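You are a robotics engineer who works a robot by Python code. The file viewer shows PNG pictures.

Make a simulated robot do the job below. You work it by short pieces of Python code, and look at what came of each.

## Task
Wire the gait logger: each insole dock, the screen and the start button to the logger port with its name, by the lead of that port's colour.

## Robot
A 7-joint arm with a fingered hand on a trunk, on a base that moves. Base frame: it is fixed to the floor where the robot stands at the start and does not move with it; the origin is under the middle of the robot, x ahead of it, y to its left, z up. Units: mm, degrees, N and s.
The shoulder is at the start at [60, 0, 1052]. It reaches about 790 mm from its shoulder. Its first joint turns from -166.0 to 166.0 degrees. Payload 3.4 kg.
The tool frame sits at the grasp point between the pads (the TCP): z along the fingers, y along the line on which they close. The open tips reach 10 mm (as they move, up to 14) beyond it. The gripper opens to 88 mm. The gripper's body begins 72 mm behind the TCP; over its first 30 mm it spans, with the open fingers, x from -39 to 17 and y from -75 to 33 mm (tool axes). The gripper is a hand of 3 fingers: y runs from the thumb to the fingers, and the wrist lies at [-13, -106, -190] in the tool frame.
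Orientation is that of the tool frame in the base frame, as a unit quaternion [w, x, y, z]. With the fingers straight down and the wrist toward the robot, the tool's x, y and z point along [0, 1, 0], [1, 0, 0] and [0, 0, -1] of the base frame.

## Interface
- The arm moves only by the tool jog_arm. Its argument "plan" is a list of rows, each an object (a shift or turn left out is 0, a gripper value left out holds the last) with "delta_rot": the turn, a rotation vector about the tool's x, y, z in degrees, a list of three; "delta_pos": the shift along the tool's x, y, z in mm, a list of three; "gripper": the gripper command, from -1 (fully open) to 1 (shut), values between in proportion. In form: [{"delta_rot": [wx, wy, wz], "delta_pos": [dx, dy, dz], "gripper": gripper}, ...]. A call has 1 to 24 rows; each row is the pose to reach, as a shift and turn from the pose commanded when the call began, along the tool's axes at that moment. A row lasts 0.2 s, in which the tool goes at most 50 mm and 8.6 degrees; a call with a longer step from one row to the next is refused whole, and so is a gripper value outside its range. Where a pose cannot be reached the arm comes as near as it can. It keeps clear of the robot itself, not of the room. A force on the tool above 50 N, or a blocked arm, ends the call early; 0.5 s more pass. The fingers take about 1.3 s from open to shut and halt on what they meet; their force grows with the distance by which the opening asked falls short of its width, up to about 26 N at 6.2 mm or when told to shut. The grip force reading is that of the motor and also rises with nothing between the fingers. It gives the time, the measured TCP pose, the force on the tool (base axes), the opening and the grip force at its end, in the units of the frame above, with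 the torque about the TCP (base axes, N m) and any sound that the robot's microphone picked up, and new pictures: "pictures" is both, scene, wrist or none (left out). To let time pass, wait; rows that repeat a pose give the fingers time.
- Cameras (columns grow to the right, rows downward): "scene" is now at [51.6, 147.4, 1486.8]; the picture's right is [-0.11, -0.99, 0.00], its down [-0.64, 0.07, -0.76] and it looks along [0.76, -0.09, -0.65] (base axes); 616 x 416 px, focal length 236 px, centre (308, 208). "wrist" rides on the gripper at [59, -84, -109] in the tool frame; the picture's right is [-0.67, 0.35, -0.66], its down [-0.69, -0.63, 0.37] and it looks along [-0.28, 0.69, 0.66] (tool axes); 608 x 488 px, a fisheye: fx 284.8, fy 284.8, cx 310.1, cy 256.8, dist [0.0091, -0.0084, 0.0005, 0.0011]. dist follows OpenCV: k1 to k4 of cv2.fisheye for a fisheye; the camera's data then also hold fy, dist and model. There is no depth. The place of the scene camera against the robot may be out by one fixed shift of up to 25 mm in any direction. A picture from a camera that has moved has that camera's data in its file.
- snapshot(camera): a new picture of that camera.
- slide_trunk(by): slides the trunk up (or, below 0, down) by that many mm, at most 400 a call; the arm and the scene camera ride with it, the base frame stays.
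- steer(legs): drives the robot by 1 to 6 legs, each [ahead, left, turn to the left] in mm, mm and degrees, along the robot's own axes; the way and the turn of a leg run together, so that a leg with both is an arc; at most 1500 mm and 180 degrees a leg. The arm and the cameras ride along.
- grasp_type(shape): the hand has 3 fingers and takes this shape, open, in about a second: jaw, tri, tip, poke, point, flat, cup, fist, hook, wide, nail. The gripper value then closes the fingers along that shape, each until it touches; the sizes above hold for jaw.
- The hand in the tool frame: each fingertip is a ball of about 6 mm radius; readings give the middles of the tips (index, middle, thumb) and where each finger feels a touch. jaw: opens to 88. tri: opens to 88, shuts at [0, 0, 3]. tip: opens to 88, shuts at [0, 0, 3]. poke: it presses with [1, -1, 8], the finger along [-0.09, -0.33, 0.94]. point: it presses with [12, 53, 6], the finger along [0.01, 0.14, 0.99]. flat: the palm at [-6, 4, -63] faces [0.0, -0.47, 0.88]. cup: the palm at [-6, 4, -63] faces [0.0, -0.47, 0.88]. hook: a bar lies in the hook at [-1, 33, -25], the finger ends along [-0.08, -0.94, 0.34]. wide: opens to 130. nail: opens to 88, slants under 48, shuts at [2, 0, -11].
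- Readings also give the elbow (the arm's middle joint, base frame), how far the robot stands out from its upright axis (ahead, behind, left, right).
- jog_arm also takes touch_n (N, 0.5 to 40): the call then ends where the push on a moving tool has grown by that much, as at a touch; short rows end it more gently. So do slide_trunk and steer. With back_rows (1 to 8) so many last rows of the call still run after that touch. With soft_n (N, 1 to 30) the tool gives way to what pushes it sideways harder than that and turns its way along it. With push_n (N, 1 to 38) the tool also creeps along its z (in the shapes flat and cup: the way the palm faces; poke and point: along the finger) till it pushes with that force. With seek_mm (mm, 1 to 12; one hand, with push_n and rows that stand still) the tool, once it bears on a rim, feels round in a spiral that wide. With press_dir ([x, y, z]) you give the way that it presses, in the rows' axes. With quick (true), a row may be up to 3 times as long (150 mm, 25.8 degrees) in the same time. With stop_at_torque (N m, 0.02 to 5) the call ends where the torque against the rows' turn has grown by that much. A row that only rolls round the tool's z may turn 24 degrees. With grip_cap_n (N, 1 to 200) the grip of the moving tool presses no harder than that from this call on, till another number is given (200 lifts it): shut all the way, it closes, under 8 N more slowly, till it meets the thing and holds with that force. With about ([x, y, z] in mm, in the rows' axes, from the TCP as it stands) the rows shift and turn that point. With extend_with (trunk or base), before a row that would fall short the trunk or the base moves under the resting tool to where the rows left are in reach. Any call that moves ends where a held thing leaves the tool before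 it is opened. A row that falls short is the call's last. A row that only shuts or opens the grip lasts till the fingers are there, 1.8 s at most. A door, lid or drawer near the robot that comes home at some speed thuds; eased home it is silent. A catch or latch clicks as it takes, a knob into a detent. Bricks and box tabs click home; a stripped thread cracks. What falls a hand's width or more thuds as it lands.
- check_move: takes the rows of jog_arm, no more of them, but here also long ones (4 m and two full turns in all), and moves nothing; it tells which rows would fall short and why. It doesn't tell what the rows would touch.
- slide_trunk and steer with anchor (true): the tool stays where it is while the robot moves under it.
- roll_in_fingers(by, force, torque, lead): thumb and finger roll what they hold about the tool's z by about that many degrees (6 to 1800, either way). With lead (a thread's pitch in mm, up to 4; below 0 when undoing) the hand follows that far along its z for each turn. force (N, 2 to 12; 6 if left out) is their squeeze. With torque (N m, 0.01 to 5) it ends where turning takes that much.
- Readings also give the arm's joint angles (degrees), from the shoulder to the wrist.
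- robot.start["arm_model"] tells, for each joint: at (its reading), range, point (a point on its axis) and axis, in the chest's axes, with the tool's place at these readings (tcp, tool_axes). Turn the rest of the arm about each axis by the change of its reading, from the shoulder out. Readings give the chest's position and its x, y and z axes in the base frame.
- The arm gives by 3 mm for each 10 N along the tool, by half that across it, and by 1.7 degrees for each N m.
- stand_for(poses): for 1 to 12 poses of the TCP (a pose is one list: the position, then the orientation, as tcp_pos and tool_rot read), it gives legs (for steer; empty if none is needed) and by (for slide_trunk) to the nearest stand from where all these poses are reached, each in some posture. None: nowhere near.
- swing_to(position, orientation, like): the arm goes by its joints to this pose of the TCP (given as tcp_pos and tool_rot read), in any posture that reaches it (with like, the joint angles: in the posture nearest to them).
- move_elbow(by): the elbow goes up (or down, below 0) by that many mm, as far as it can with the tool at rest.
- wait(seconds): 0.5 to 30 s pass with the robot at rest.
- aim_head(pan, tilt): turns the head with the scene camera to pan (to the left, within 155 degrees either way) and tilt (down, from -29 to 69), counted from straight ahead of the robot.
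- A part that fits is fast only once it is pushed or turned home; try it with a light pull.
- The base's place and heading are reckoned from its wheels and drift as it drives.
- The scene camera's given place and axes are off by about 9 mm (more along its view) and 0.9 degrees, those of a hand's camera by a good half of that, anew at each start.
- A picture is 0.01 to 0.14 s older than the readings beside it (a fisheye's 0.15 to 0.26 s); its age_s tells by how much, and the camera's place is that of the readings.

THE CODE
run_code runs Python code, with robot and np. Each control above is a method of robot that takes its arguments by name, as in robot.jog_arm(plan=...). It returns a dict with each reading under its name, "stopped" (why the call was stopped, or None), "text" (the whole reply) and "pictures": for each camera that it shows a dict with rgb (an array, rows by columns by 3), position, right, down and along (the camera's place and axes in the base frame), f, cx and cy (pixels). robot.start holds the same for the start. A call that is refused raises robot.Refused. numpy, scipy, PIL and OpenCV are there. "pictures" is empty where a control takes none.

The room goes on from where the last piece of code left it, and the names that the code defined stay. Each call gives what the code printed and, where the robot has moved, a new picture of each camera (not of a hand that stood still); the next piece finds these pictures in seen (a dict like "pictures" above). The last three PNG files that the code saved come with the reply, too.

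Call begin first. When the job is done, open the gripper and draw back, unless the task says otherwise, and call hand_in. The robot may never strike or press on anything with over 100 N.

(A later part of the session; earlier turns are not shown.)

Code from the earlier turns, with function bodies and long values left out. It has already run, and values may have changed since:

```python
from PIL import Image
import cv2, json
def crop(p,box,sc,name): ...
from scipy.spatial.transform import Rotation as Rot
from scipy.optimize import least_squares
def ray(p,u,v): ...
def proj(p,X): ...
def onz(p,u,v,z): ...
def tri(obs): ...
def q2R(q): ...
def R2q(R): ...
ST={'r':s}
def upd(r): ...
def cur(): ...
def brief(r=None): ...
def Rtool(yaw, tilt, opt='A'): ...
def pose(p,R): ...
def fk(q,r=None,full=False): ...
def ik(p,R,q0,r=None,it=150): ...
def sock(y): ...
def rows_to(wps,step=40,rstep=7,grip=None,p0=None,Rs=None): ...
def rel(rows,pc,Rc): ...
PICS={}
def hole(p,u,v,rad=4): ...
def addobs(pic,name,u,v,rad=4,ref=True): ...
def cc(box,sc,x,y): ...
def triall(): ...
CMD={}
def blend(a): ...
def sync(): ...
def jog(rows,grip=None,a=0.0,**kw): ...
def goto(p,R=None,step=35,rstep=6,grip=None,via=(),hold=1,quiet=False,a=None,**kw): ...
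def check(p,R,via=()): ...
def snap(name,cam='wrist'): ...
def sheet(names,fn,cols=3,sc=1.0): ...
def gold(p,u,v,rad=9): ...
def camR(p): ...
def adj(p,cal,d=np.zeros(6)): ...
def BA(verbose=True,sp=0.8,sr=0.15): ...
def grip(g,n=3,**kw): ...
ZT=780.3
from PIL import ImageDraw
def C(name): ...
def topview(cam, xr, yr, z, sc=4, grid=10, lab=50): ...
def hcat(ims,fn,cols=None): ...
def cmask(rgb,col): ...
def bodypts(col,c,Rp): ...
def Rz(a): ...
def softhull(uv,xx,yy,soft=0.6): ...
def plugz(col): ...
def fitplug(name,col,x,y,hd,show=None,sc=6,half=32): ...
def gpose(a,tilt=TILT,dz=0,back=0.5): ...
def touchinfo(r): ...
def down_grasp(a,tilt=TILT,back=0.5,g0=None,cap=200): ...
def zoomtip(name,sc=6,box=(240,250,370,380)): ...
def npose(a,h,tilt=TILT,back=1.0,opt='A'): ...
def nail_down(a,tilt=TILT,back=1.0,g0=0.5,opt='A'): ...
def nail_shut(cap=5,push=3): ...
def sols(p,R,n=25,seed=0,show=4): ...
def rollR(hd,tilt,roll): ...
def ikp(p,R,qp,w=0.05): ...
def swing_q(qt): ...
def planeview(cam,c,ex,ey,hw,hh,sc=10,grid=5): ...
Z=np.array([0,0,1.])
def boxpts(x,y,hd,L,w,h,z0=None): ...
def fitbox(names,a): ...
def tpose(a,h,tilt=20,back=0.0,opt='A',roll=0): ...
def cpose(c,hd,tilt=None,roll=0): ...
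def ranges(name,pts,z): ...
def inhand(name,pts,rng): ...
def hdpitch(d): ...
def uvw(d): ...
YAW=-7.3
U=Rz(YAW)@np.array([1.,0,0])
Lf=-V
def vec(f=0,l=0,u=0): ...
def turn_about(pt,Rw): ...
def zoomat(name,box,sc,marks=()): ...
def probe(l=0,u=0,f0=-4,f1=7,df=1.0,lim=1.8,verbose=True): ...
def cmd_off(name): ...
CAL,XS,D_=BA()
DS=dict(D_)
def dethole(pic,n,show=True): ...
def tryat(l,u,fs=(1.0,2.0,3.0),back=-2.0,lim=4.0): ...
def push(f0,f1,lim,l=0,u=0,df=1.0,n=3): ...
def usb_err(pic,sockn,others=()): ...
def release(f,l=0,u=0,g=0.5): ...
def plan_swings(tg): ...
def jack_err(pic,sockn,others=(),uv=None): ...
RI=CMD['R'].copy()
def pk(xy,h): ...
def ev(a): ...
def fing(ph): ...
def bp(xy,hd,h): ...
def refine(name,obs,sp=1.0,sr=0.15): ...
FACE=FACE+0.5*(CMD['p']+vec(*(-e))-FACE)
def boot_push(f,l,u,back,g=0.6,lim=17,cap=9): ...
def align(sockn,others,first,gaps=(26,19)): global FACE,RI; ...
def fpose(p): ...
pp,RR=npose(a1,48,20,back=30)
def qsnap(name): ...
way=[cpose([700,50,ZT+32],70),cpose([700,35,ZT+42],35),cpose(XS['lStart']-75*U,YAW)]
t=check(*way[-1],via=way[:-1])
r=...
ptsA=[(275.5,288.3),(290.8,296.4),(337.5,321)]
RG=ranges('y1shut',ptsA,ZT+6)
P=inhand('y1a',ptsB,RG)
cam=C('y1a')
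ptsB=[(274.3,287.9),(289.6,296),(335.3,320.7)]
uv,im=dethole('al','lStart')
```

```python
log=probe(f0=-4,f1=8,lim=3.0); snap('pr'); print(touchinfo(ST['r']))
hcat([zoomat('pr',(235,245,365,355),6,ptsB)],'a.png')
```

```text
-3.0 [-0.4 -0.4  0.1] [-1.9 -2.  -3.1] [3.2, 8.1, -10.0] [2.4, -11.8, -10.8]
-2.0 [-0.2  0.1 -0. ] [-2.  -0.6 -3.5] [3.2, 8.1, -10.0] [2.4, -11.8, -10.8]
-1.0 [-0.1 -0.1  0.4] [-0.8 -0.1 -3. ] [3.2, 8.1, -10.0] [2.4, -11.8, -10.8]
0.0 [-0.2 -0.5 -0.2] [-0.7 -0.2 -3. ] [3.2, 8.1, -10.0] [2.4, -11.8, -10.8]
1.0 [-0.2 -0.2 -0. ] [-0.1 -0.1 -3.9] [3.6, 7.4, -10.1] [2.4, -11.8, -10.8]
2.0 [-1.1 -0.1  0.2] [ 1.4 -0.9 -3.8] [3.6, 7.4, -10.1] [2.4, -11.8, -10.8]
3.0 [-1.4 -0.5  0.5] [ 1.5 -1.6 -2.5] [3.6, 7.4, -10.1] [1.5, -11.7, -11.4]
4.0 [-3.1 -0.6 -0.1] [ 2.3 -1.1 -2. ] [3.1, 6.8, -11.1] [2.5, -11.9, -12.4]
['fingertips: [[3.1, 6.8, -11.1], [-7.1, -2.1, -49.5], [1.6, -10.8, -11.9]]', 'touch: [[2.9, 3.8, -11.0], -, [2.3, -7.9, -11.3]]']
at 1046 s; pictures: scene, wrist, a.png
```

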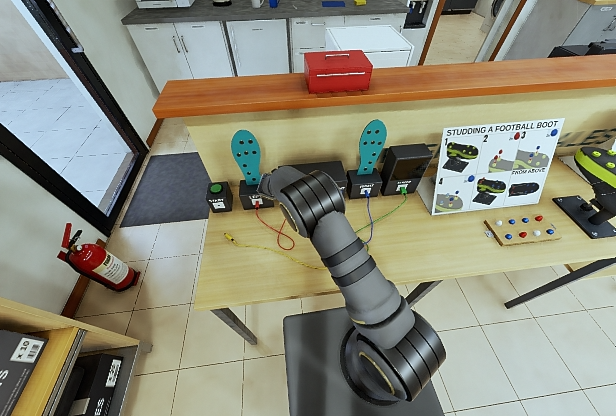

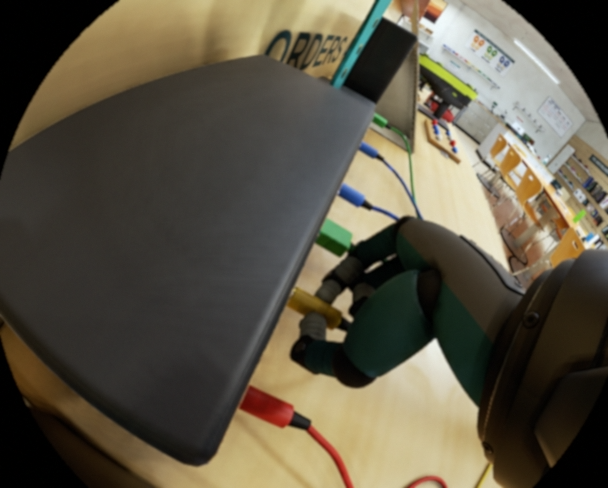

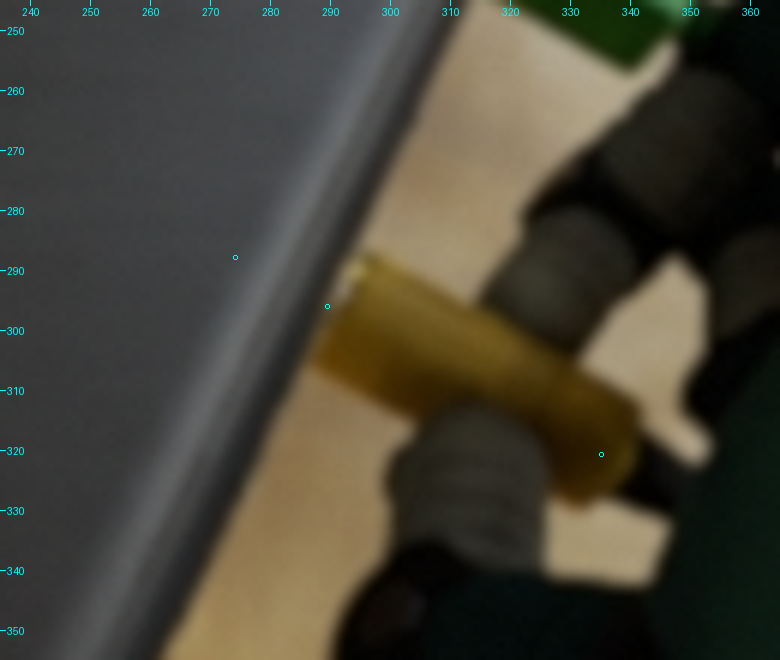

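```python
for n in ('y1a','al','pr'): print(n,uvw(PICS[n]['tcp']-PICS[n]['cp']).round(1))
def poke(l,u,f0=-1.0,f1=6,lim=2.2):
    r=goto(FACE+vec(f0-1,*ST.get('lu',(0,0))),RI,step=3,quiet=True)
    r=goto(FACE+vec(f0-1,l,u),RI,step=2,quiet=True); ST['lu']=(l,u); out=[]
    for f in np.arange(f0+1,f1+.01,1.0):
        r=jog([(FACE+vec(f,l,u),RI)]*3); F=uvw(np.array(r['mean force'])); out.append((f,F.round(1).tolist(),uvw(np.array(r['tcp_pos'])-FACE).round(1).tolist()))
        if -F[0]>lim: break
    print('poke',l,u); 
    for o in out: print('    ',o)
    return f
ST['lu']=(0,0)
f=poke(-0.9,-0.9)
snap('pr2'); hcat([zoomat('pr2',(235,245,365,355),6,ptsB)],'a.png')
```

```text
y1a [-1.  0. -3.]
al [ 0.  -0.5 -3. ]
pr [-1.6 -1.1 -1.9]
poke -0.9 -0.9
     (np.float64(0.0), [-0.5, 0.3, -0.1], [-0.1, -1.6, -1.9])
     (np.float64(1.0), [-0.8, -0.0, 0.1], [0.1, -1.5, -1.8])
     (np.float64(2.0), [-1.7, 0.3, 0.1], [0.0, -0.6, -2.0])
     (np.float64(3.0), [-2.0, 0.4, -0.1], [3.2, -0.3, -3.4])
     (np.float64(4.0), [-2.0, 0.2, 0.1], [3.6, -0.8, -3.7])
     (np.float64(5.0), [-3.2, 0.0, 0.1], [2.9, -2.9, -2.7])
at 1054 s; pictures: scene, wrist, a.png
```

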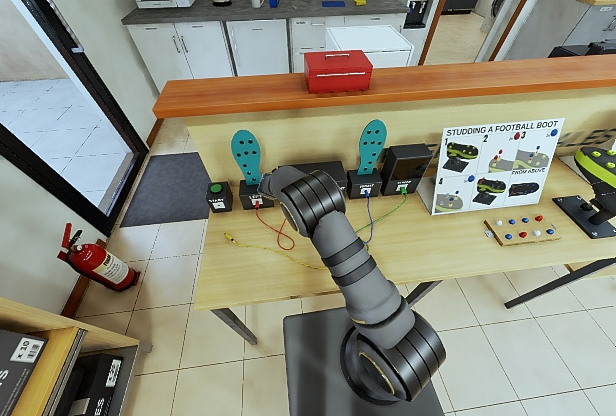

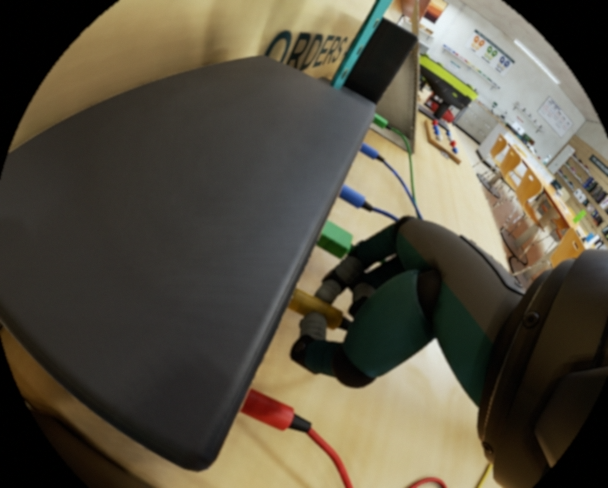

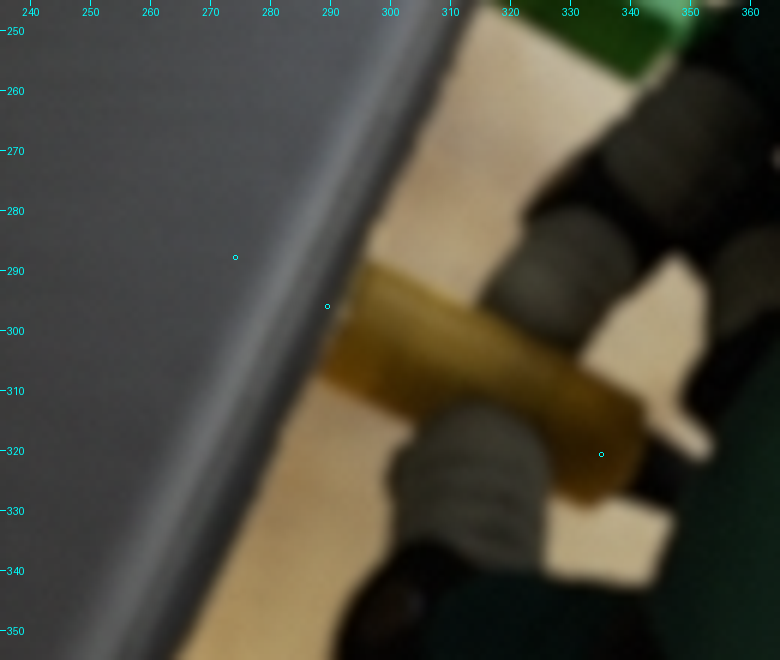

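```python
def fview(name,fr=(-50,5),lr=(-75,75),z=825.4,sc=6):
    cam=C(name); c=XS['lStart'].copy(); c[2]=z
    f=fr[1]-(np.arange(int((fr[1]-fr[0])*sc))+.5)/sc; l=lr[1]-(np.arange(int((lr[1]-lr[0])*sc))+.5)/sc
    P=c+f[:,None,None]*U+l[None,:,None]*Lf
    uv=proj(cam,P).astype(np.float32)-0.5
    im=Image.fromarray(cv2.remap(np.ascontiguousarray(cam['rgb']).astype(np.uint8),uv[...,0],uv[...,1],cv2.INTER_CUBIC)); d=ImageDraw.Draw(im)
    for ff in range(-50,6,5):
        v=(fr[1]-ff)*sc
        for ll in range(-75,76,5): d.point([((lr[1]-ll)*sc,v),((lr[1]-ll)*sc+1,v)],fill=(0,255,255))
        d.text((2,v-5),str(ff),fill=(0,255,255))
    d.line([(lr[1]*sc,0),(lr[1]*sc,im.size[1])],fill=(255,0,255))
    return im
DS['pr']=0.0*cmd_off('pr'); DS['pr2']=0.0*cmd_off('pr2')
ims=[fview(n,sc=8) for n in ('al','pr','pr2')]
W=Image.new('RGB',(ims[0].size[0],sum(i.size[1] for i in ims)))
for k,i in enumerate(ims): W.paste(i,(0,k*i.size[1]))
W.save('a.png')
```

```text
at 1054 s; pictures: a.png
```

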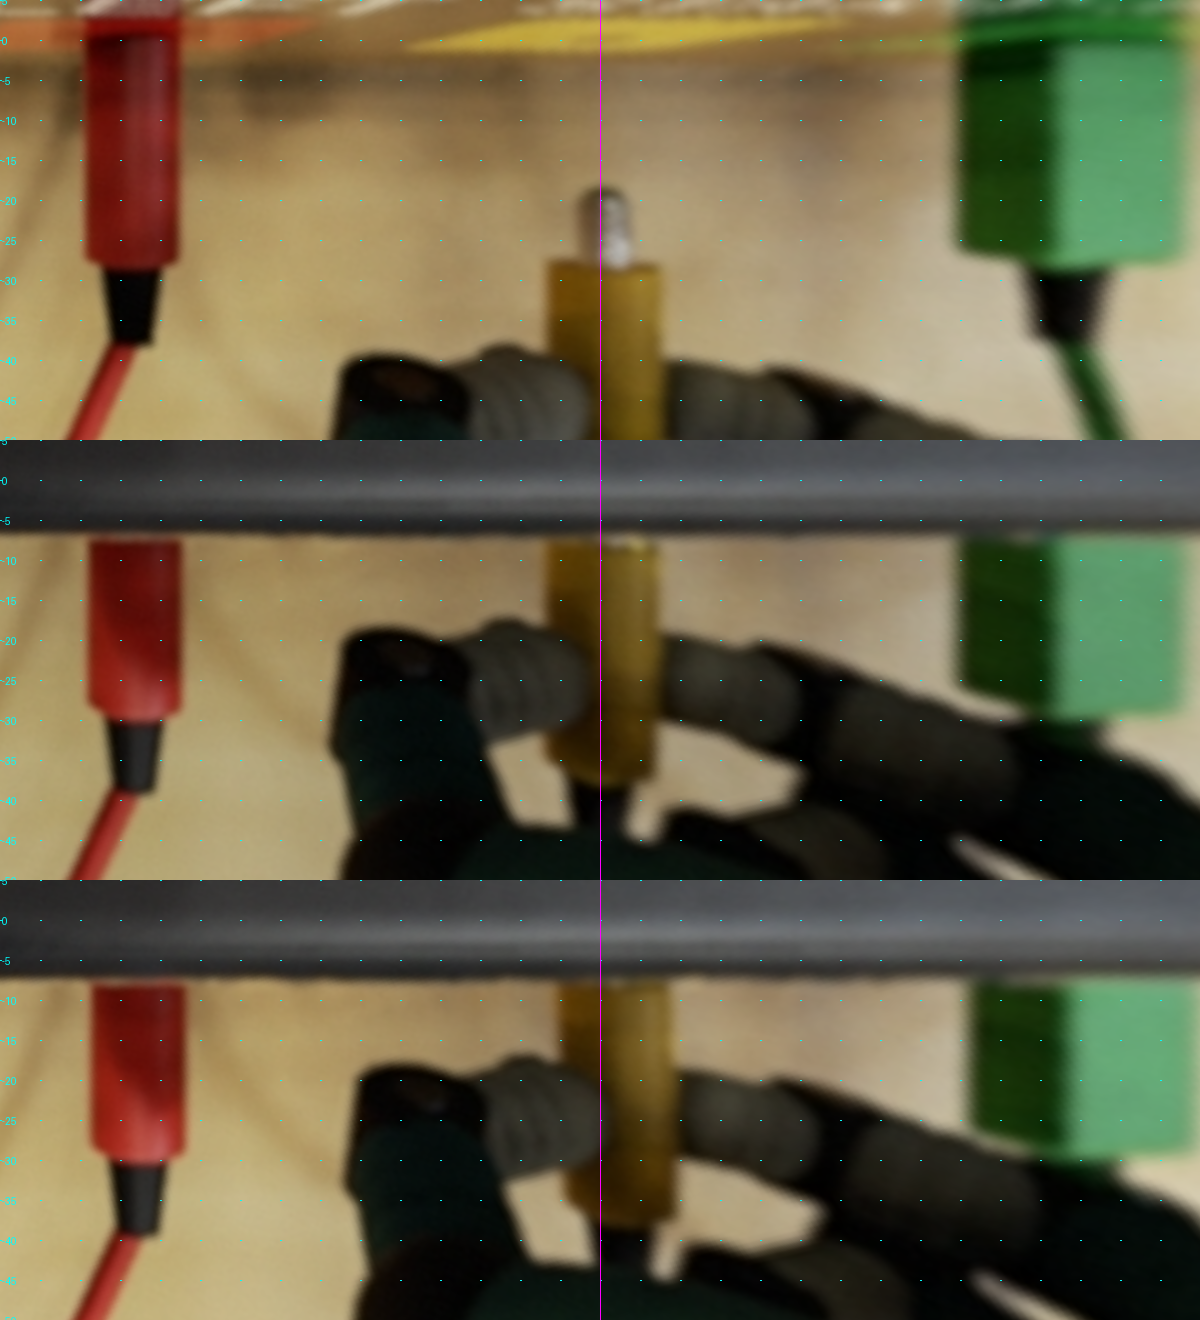

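```python
L_,U_=-0.2,0.0
r=jog([(FACE+vec(4.5,L_,U_),RI)]*3); print(uvw(np.array(r['mean force'])).round(1),r['finger_force'])
f,sn=push(5.5,8.5,5.5,l=L_,u=U_); snap('pr3'); print(touchinfo(ST['r']))
def vcat(ims,fn):
    W=Image.new('RGB',(ims[0].size[0],sum(i.size[1] for i in ims))); y=0
    for i in ims: W.paste(i,(0,y)); y+=i.size[1]
    W.save(fn)
vcat([fview(n,sc=8) for n in ('pr2','pr3')],'a.png')
```

```text
[-2.  -0.2 -0.2] 10.4
5.5 [-3.8 -0.9 -0.2] [ 2.4  0.6 -1.8] [2.9, 6.7, -10.3] [2.3, -11.6, -12.6] 9.9 [] 
6.5 [-5.1 -0.   0.1] [ 3.   0.2 -1.8] [2.9, 6.7, -10.3] [2.3, -11.6, -12.6] 10.2 [] 
7.5 [-5.9 -1.   0. ] [ 5.4  0.7 -2.1] [2.9, 6.7, -10.3] [2.3, -11.6, -12.6] 9.7 [] 
['fingertips: [[2.9, 6.7, -10.3], [-6.5, -1.5, -49.8], [2.3, -11.6, -12.6]]', 'touch: [[3.4, 5.4, -9.6], -, [2.4, -7.3, -11.1]]']
at 1057 s; pictures: scene, wrist, a.png
```

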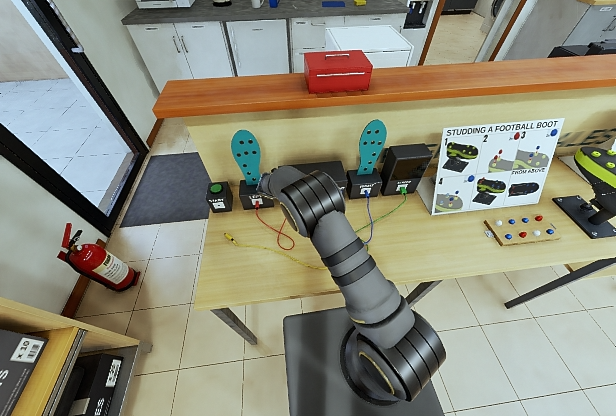

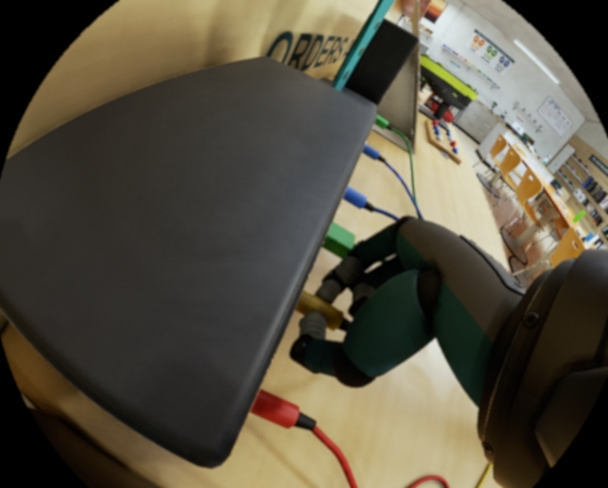

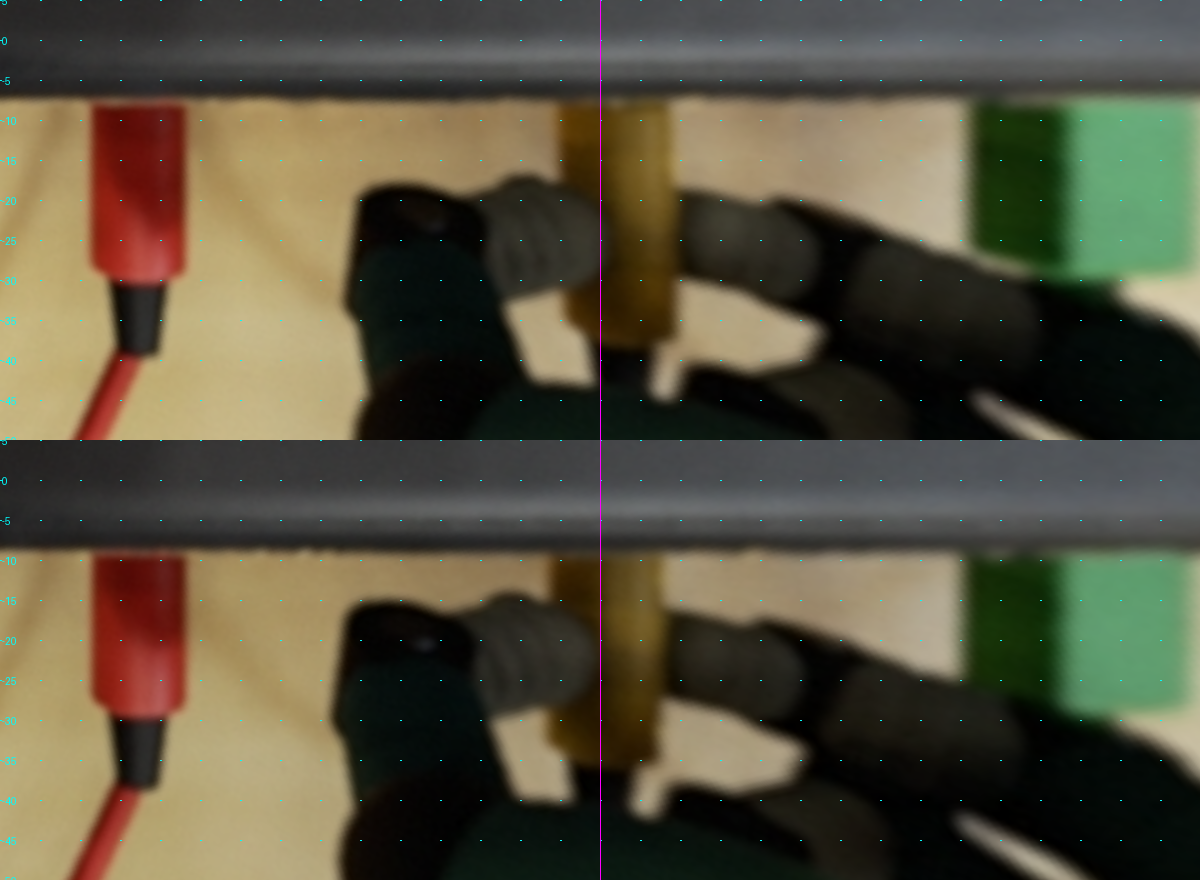

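```python
f,sn=push(8.5,17.5,12,l=L_,u=U_); snap('pr4'); print(touchinfo(ST['r']))
vcat([fview(n,sc=8) for n in ('pr3','pr4')],'a.png')
```

```text
8.5 [-6.4 -0.6 -0.1] [ 5.5  0.6 -2.1] [2.9, 6.7, -10.3] [2.3, -11.6, -12.6] 9.9 [] 
9.5 [-7.  -0.6  0.2] [ 5.   0.  -2.1] [2.9, 6.7, -10.3] [2.3, -11.6, -12.6] 9.8 [] 
10.5 [-8.5 -0.5  0.2] [ 5.3  0.2 -2.2] [2.9, 6.7, -10.3] [2.0, -10.5, -12.4] 9.9 [] 
11.5 [-9.2 -1.3 -0.7] [ 6.5  0.2 -2. ] [2.9, 6.7, -10.3] [2.0, -10.5, -12.4] 10.0 [] 
12.5 [-9.3 -1.5 -0.3] [ 7.2  0.4 -1.6] [3.5, 7.3, -10.7] [2.0, -10.5, -12.4] 10.3 [] 
13.5 [-9.5 -1.1  0.2] [ 9.1  0.1 -2.5] [3.4, 7.2, -10.4] [2.0, -10.5, -12.4] 9.7 [] 
14.5 [-10.4  -1.3  -0.2] [ 9.9  0.  -1.4] [3.6, 7.6, -9.7] [2.0, -10.5, -12.4] 10.1 [] 
15.5 [-9.4 -2.1 -0.3] [11.1 -0.2 -2.2] [3.6, 7.6, -9.7] [2.0, -10.5, -12.4] 10.0 [] 
16.5 [-9.3 -2.6 -1.1] [12.1 -0.1 -2.8] [3.6, 7.6, -9.7] [2.0, -10.5, -12.4] 9.4 [] 
17.5 [-8.9 -1.8 -1.9] [12.3 -0.1 -2.7] [3.6, 7.6, -9.7] [2.0, -10.5, -12.4] 10.1 [] 
['fingertips: [[3.6, 7.6, -9.7], [-6.5, -1.5, -49.8], [2.0, -10.5, -12.4]]', 'touch: [[5.1, 4.8, -8.6], -, [1.9, -6.9, -12.5]]']
at 1065 s; pictures: scene, wrist, a.png
```

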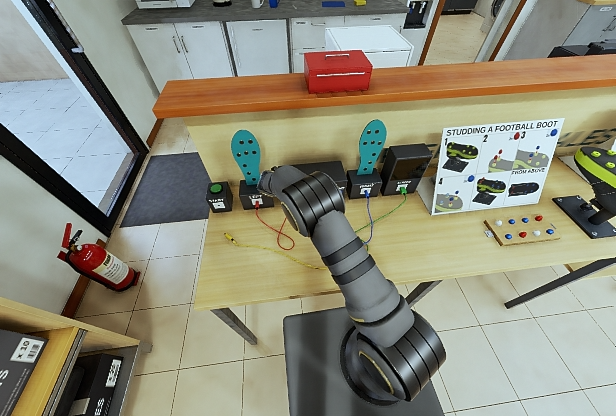

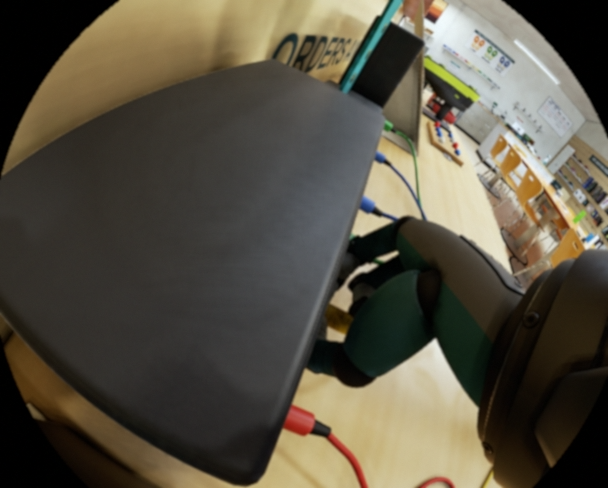

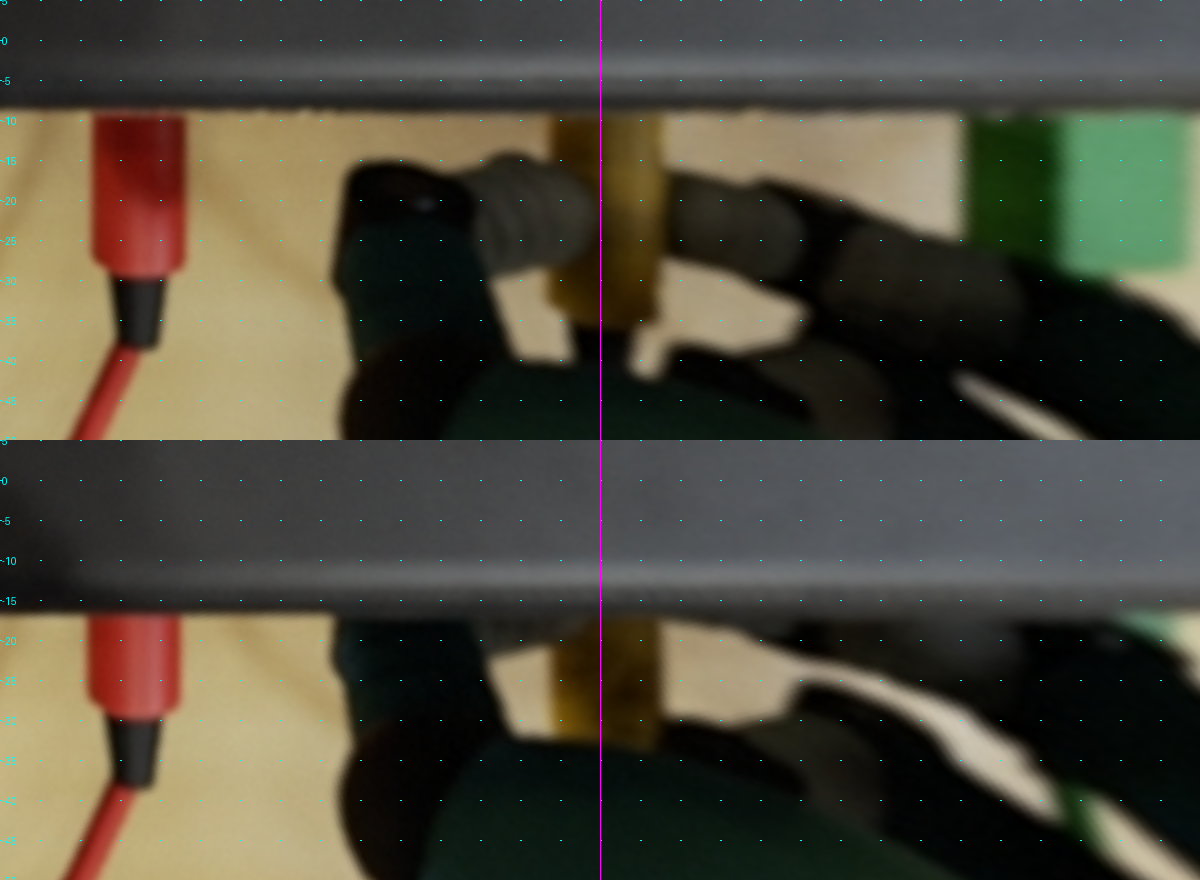

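```python
f,sn=boot_push(17.5,-0.4,-0.4,24,g=0.58); print(f,sn)
vcat([fview(n,sc=7) for n in ('bp0','bp1','bp2')],'b.png')
```

```text
12.5 [-2.28 -0.7  -0.94]
['fingertips: [[2.5, 14.6, -9.9], [-7.4, -2.3, -40.1], [2.0, -15.4, -10.9]]'] [-0.12  0.19  0.6 ]
None ['fingertips: [[2.5, 14.6, -9.9], [-7.4, -2.3, -40.1], [2.0, -15.4, -10.9]]']
t 1073.9 tcp [759.8, 13.3, 814.0] q [0.018, 0.981, -0.096, 0.166] F [-6.5, -1.6, 1.0] T [0.06, -0.02, -0.1] w 0.7 ff 9.1 stop None
['fingertips: [[7.9, 4.2, -9.4], [-7.3, -2.9, -45.4], [3.1, -10.1, -11.3]]', 'touch: [[9.9, 0.7, -5.6], -, [4.5, -6.6, -9.8]]']
-10.5 [-8.2 -3.4 -0. ] [-16.6  -2.   -2.6] [7.9, 4.2, -9.4] [3.1, -10.1, -11.3] 8.5 [] 
-9.5 [-10.1  -3.3   0.1] [-16.4  -2.2  -2.2] [7.9, 4.2, -9.4] [3.1, -10.1, -11.3] 9.1 [] 
-8.5 [-11.9  -3.6   0. ] [-15.6  -1.9  -3.9] [7.8, 5.4, -9.4] [3.1, -10.1, -11.3] 8.7 [] 
-7.5 [-21.6  -5.5  -4. ] [-10.9  -1.7  -1.5] [7.3, 6.0, -9.7] [3.1, -10.1, -11.3] 8.9 ['heard: snap'] 
-7.5 True
at 1078 s; pictures: scene, wrist, a.png, b.png
```

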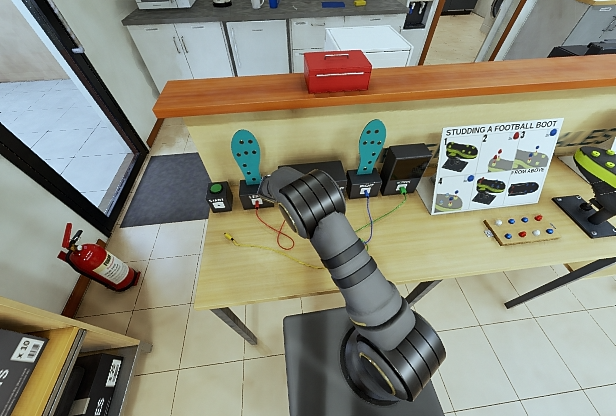

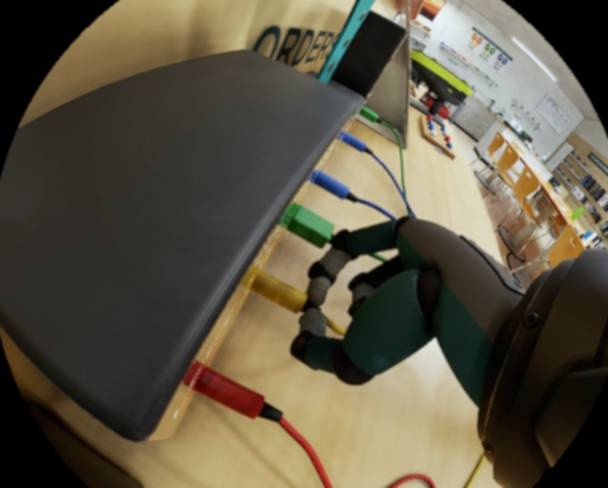

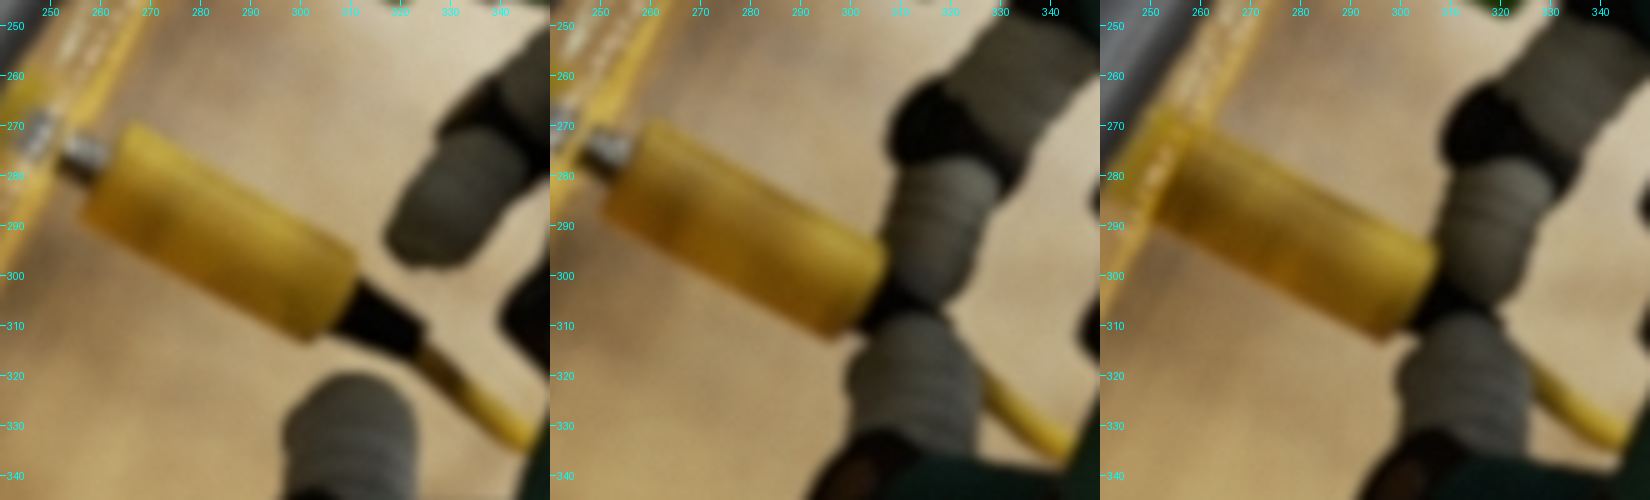

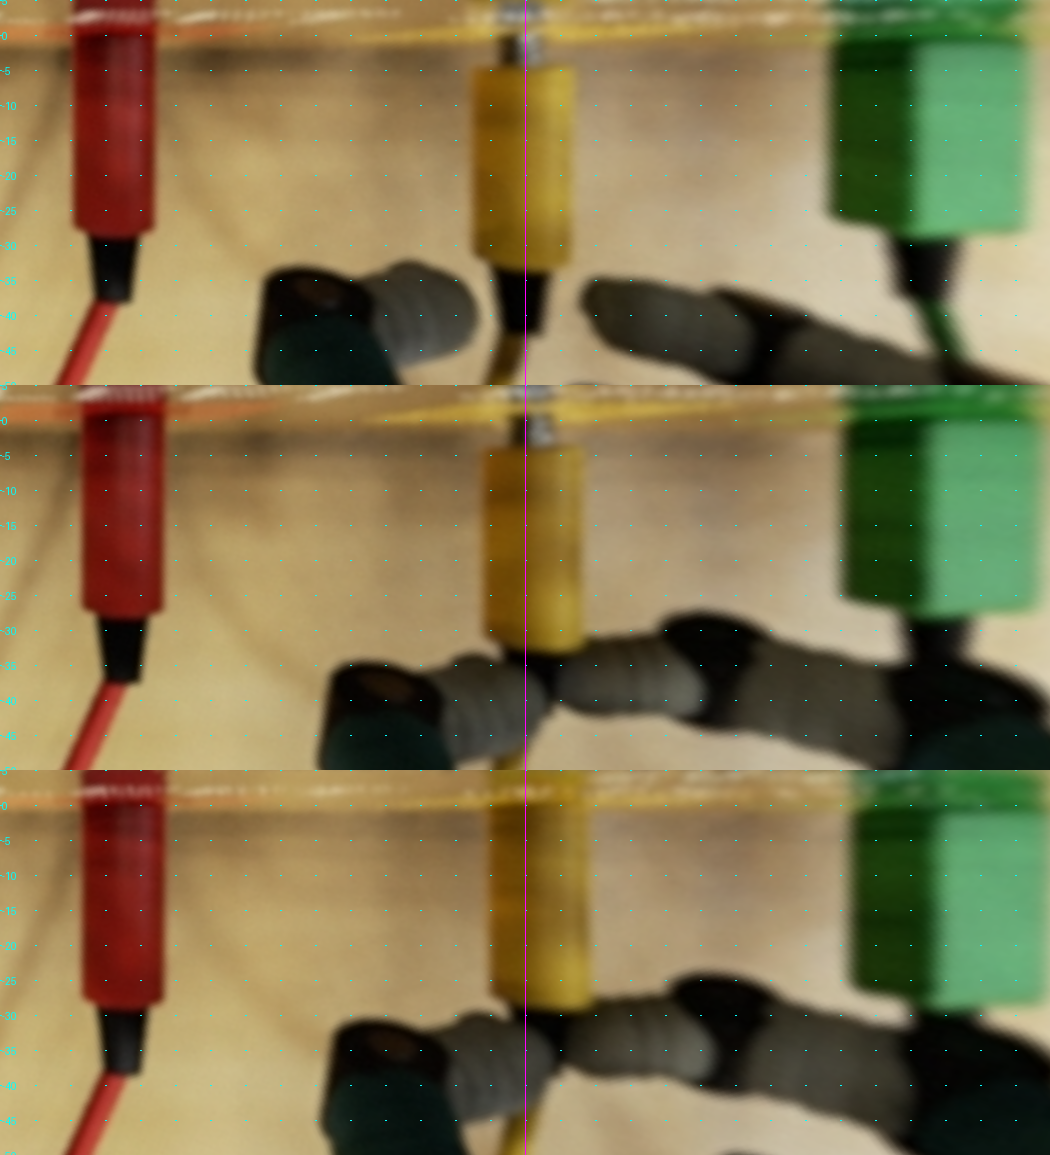

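```python
def release2(f,l=0,u=0,g=0.58):
    for k in range(1,14):
        r=jog([(FACE+vec(f-k,l,u),RI)]*3); F=uvw(np.array(r['mean force']))
        if -F[0]<3.5: break
    print('relaxed at',f-k,F.round(1))
    r=jog([(FACE+vec(f-k,l,u),RI)]*3,g); print(uvw(np.array(r['ft_force'])).round(1),touchinfo(r))
    up=RI@np.array([0,0,-1.]); up=up-U*(up@U); up/=np.linalg.norm(up)
    r=goto(FACE+vec(f-k-6,l,u)+up*25,RI,step=4,quiet=True,touch_n=4); print(r['stopped'],touchinfo(r))
    if not r['stopped']: r=goto(FACE+vec(-55,l,u)+up*60,RI,step=12,quiet=True)
    return r
r=release2(f,-0.4,-0.4); brief(); print(r['joint angles']); snap('aftery1')
```

```text
relaxed at -17.5 [-2.1 -3.1 -1. ]
[-0.9 -0.1 -1. ] ['fingertips: [[2.4, 16.3, -11.7], [-6.7, -3.0, -40.1], [2.1, -15.3, -10.8]]']
None ['fingertips: [[2.4, 16.3, -11.7], [-6.7, -3.0, -40.1], [2.1, -15.3, -10.8]]']
t 1089.4 tcp [729.6, 22.3, 878.7] q [0.012, 0.981, -0.092, 0.171] F [-0.1, 0.5, 0.0] T [0.0, -0.01, 0.02] w 19.3 ff 0.1 stop None
[-32.5, 35.6, -8.0, 98.2, 137.3, -59.9, -26.1]
at 1090 s; pictures: scene, wrist
```

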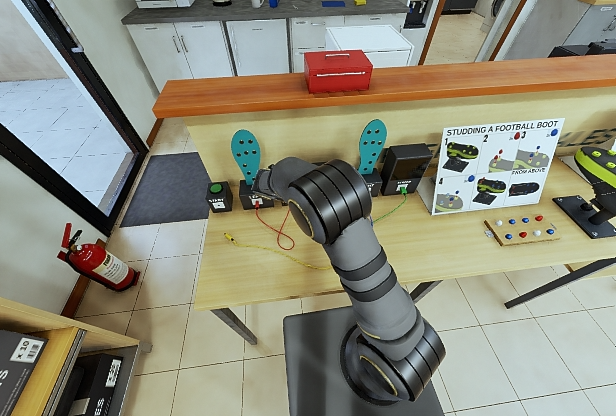

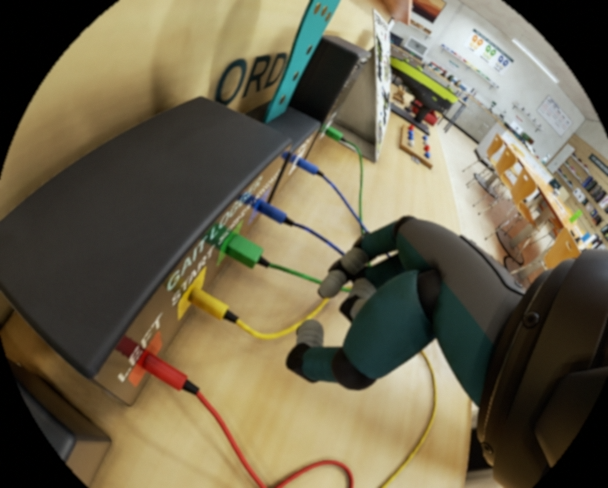

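```python
way=[cpose([690,40,910],20),cpose([650,60,900],80)]
t=check(*way[-1],via=way[:-1])
r=goto(*way[-1],via=way[:-1],step=25,rstep=5)
way=[cpose([640,170,880],78),cpose([660,250,870],60,roll=5)]
t=check(*way[-1],via=way[:-1])
r=goto(*way[-1],via=way[:-1],step=20,rstep=5); snap('y2v'); DS['y2v']=0.6*cmd_off('y2v')
a2,im=fitplug('y2v','y',728,298,38); print(a2); im.save('a.png')
```

```text
every row is in reach
fingertips at the last pose, as now bent (base frame): [[671.0, 57.0, 901.0], [650.0, 42.0, 925.0], [640.0, 62.0, 902.0]]
t 1094.5 tcp [655.4, 62.5, 890.1] q [-0.114, 0.752, 0.634, 0.138] F [0.0, -0.1, 0.7] T [0.02, -0.01, -0.02] w 19.3 ff 0.1 stop None
   err [5.1 0.6 1.1] [ 0.6 -0.3  0.2] J [25.2, 8.3, 34.0, 139.7, -33.4, -8.7, 52.4] elb [336.6, -24.8, 1303.0]
every row is in reach
fingertips at the last pose, as now bent (base frame): [[677.0, 242.0, 870.0], [653.0, 234.0, 895.0], [649.0, 257.0, 874.0]]
t 1097.3 tcp [662.5, 251.7, 858.7] q [-0.124, 0.855, 0.488, 0.127] F [0.3, -1.0, -0.5] T [0.0, -0.01, 0.0] w 19.3 ff 0.0 stop None
   err [ 2.4 -0.4 -0.3] [-0.1  0.1  0.3] J [-55.4, 26.9, -9.4, 116.2, 114.0, -22.7, -41.7] elb [374.5, 100.2, 1267.5]
[726.08 300.78  36.96]
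at 1098 s; pictures: scene, wrist, a.png
```

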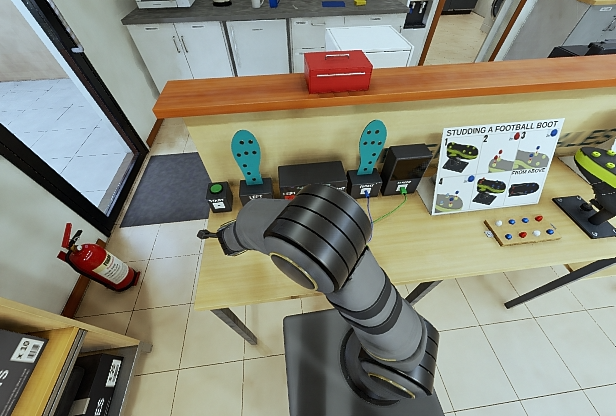

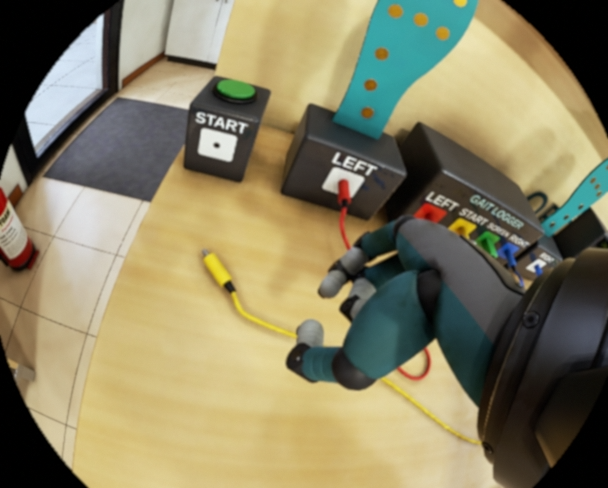

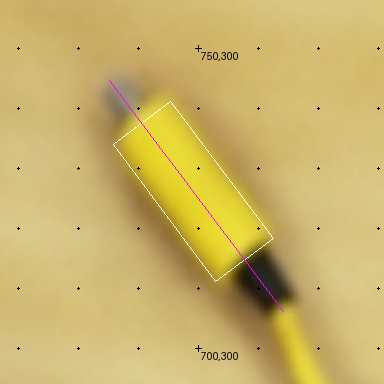

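```python
r=goto(*cpose([630,230,940],66,roll=5),step=20,rstep=5)
p_,R_=cpose([640,240,940],62)
QS,ok=plan_swings([(p_,R_,[-90,45,-50,115,15,20,60])]); print(ok)
```

```text
t 1099.2 tcp [632.5, 231.9, 930.3] q [-0.129, 0.828, 0.531, 0.126] F [-0.2, -0.9, 0.5] T [0.01, -0.02, -0.01] w 19.3 ff 0.0 stop None
   err [ 2.6 -0.2  1.3] [ 0.1 -0.5  0.1] J [-49.6, 8.5, -3.9, 125.6, 124.0, -25.1, -61.1] elb [324.6, 37.3, 1304.5]
[-116.   37.  -75.  122.   15.   18.   68.] 2.1 [[632.0, 230.0, 930.0], [651.0, 247.0, 921.0], [656.0, 265.0, 911.0], [650.0, 276.0, 901.0], [642.0, 276.0, 895.0], [638.0, 263.0, 901.0], [642.0, 242.0, 928.0]]
True
at 1099 s; pictures: scene, wrist
```

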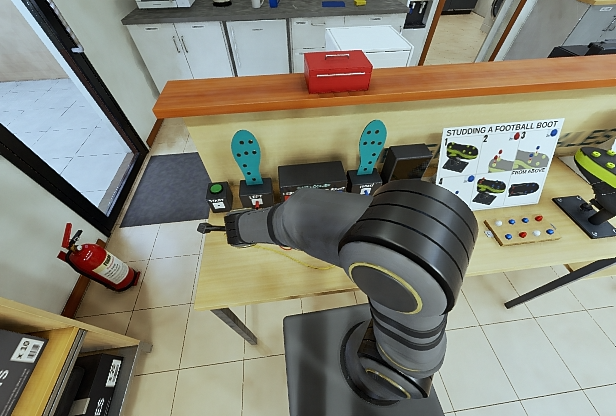

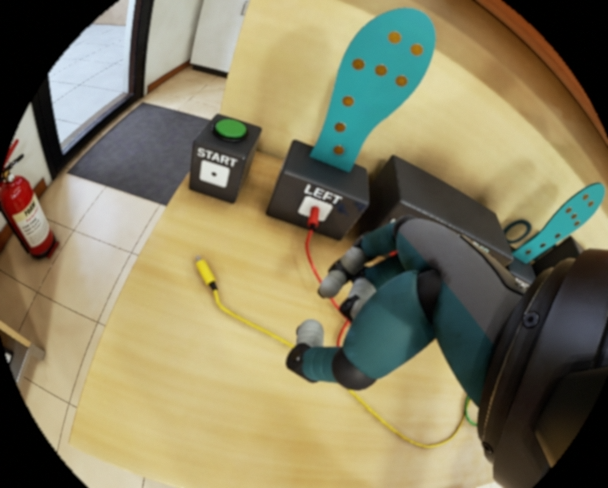

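```python
r=swing_q(QS[0])
pp,RR=npose(a2,48,20,back=30)
t=check(pp,RR)
if 'every row' in t:
    r=goto(pp,RR,step=20,rstep=5,grip=0.5); snap('y2h'); DS['y2h']=0.6*cmd_off('y2h')
    a2,im2=fitplug('y2h','y',*a2); print(a2); im2.save('a.png')
    way=[npose(a2,6,20,back=2.5),npose(a2,30,20,back=2.5),cpose([750,325,ZT+40],15,roll=25),cpose(XS['dStart']-60*U,YAW,roll=45),cpose(XS['dStart']-10*U,YAW,roll=50)]
    check(*way[-1],via=way[:-1])
    q=np.array(ST['r']['joint angles'])
    for p_,R_ in way:
        q,e=ikp(p_,R_,q); print(q.round(0),round(e,1))
```

```text
Traceback (most recent call last):
  File "code157", line 1, in <module>
    r=swing_q(QS[0])
  File "code32", line 4, in swing_q
    r=upd(robot.swing_to(position=[float(v) for v in p_],orientation=R2q(R_),like=[float(v) for v in qt])); sync(); brief(); print('   J',r['joint angles']); return r
          ~~~~~~~~~~~~~~^^^^^^^^^^^^^^^^^^^^^^^^^^^^^^^^^^^^^^^^^^^^^^^^^^^^^^^^^^^^^^^^^^^^^^^^^^^^^^^^^
Refused: it found no way there; nothing moved
at 1099 s; pictures: scene, wrist
```

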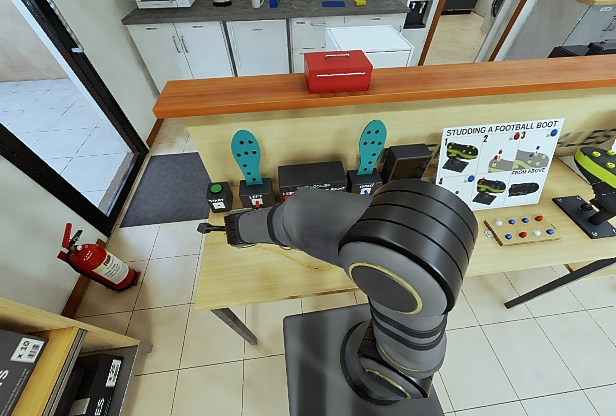

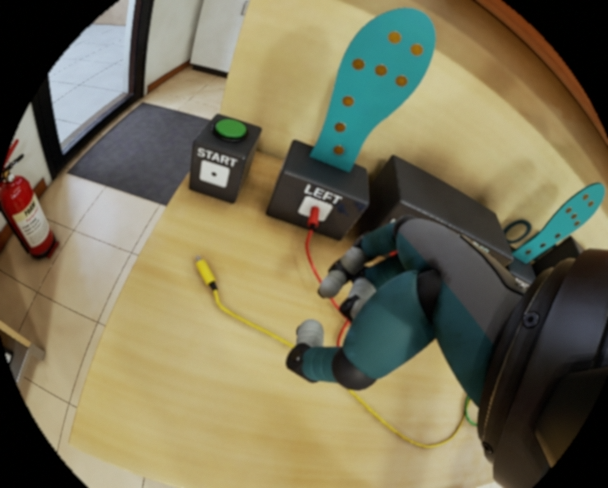

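```python
q=np.array(ST['r']['joint angles']); p_,R_=fk(q)
for j3 in (-15,-25,-35,-45,-55,-65):
    def f_(x):
        qq=np.r_[x[:2],j3,x[2:]]; pp,RR=fk(qq); return np.r_[pp-p_,200*Rot.from_matrix(R_@RR.T).as_rotvec()]
    s_=least_squares(f_,np.r_[q[:2],q[3:]]); q=np.r_[s_.x[:2],j3,s_.x[2:]]; print(q.round(0),round(s_.cost,2),fk(q,full=True)[2][3].round(0))
```

```text
[-60.   9. -15. 126. 127. -24. -63.] 0.0 [ 322.   45. 1303.]
[-70.   9. -25. 126. 130. -23. -65.] 0.0 [ 318.   50. 1302.]
[-79.  10. -35. 126. 133. -22. -68.] 0.0 [ 313.   56. 1302.]
[-89.  12. -45. 126. 139. -20. -72.] 0.0 [ 306.   64. 1300.]
[-98.  14. -55. 126. 147. -19. -79.] 0.0 [ 298.   75. 1298.]
[-106.   18.  -65.  126.  162.  -17.  -91.] 0.0 [ 286.   91. 1293.]
at 1099 s; pictures: none, as the robot has not moved
```

```python
for c_,hd in (([660,260,880],50),([650,270,865],55)):
    p_,R_=cpose(c_,hd)
    QS,ok=plan_swings([(p_,R_,[-88,50,-45,110,20,25,70])])
    q=np.array(ST['r']['joint angles']); qt=QS[0]
    print('  cam',[ (lambda pr:(pr[0]+pr[1]@[59,-84,-109]).round(0).tolist())(fk(q+(qt-q)*s_)) for s_ in np.linspace(0,1,7)])
```

```text
[-106.   53.  -65.  111.   20.   23.   84.] 1.5 [[632.0, 230.0, 930.0], [654.0, 256.0, 911.0], [660.0, 279.0, 889.0], [655.0, 293.0, 866.0], [649.0, 292.0, 847.0], [650.0, 279.0, 843.0], [662.0, 261.0, 869.0]]
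  cam [[572.0, 276.0, 1059.0], [588.0, 289.0, 1041.0], [594.0, 301.0, 1022.0], [597.0, 310.0, 1002.0], [599.0, 318.0, 986.0], [604.0, 323.0, 979.0], [610.0, 329.0, 992.0]]
[-106.   52.  -62.  113.   21.   18.   81.] 1.4 [[632.0, 230.0, 930.0], [651.0, 254.0, 909.0], [656.0, 278.0, 886.0], [650.0, 292.0, 862.0], [643.0, 295.0, 842.0], [642.0, 285.0, 835.0], [652.0, 272.0, 854.0]]
  cam [[572.0, 276.0, 1059.0], [585.0, 290.0, 1039.0], [589.0, 302.0, 1018.0], [589.0, 313.0, 997.0], [588.0, 321.0, 979.0], [590.0, 327.0, 969.0], [594.0, 334.0, 977.0]]
at 1099 s; pictures: none, as the robot has not moved
```

```python
p_,R_=cpose([660,260,880],50)
QS,ok=plan_swings([(p_,R_,[-88,50,-45,110,20,25,70])])
r=swing_q(QS[0])
pp,RR=npose(a2,48,20,back=30)
t=check(pp,RR)
if 'every row' in t:
    r=goto(pp,RR,step=20,rstep=5,grip=0.5); snap('y2h'); DS['y2h']=0.6*cmd_off('y2h')
    a2,im2=fitplug('y2h','y',*a2); print(a2); im2.save('a.png')
    way=[npose(a2,6,20,back=2.5),npose(a2,30,20,back=2.5),cpose([750,325,ZT+40],15,roll=25),cpose(XS['dStart']-60*U,YAW,roll=45),cpose(XS['dStart']-10*U,YAW,roll=50)]
    check(*way[-1],via=way[:-1])
    q=np.array(ST['r']['joint angles'])
    for p_,R_ in way:
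        q,e=ikp(p_,R_,q); print(q.round(0),round(e,1))
```

```text
[-106.   53.  -65.  111.   20.   23.   84.] 1.5 [[632.0, 230.0, 930.0], [654.0, 256.0, 911.0], [660.0, 279.0, 889.0], [655.0, 293.0, 866.0], [649.0, 292.0, 847.0], [650.0, 279.0, 843.0], [662.0, 261.0, 869.0]]
t 1102.0 tcp [662.3, 261.9, 869.0] q [-0.074, 0.892, 0.418, 0.155] F [0.1, 0.7, -1.1] T [-0.03, 0.0, 0.03] w 19.3 ff 0.1 stop None
   J [-105.7, 52.5, -64.6, 111.5, 19.8, 23.1, 84.0]
every row is in reach
fingertips at the last pose, as now bent (base frame): [[711.0, 270.0, 828.0], [685.0, 274.0, 852.0], [692.0, 295.0, 829.0]]
t 1103.6 tcp [702.0, 281.7, 817.5] q [-0.057, 0.934, 0.312, 0.164] F [0.1, 0.3, -0.6] T [0.0, 0.0, 0.04] w 22.1 ff 0.0 stop None
   err [-1.6 -2.2  0.2] [0.2 0.1 0. ] J [-95.4, 70.1, -61.2, 90.6, 25.1, 36.3, 98.5] elb [307.0, 241.9, 1121.0]
[726.67 300.49  38.83]
every row is in reach
fingertips at the last pose, as now bent (base frame): [[831.0, 311.0, 811.0], [812.0, 307.0, 842.0], [834.0, 332.0, 838.0]]
[-89.  79. -58.  79.  26.  36. 101.] 0.0
[-90.  75. -60.  81.  25.  37.  99.] 0.0
[-73.  73. -53.  62.  38.  54. 112.] 0.1
[-66.  71. -49.  60.  50.  51. 126.] 0.0
[-53.  78. -47.  43.  53.  53. 126.] 0.1
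at 1104 s; pictures: scene, wrist, a.png
```

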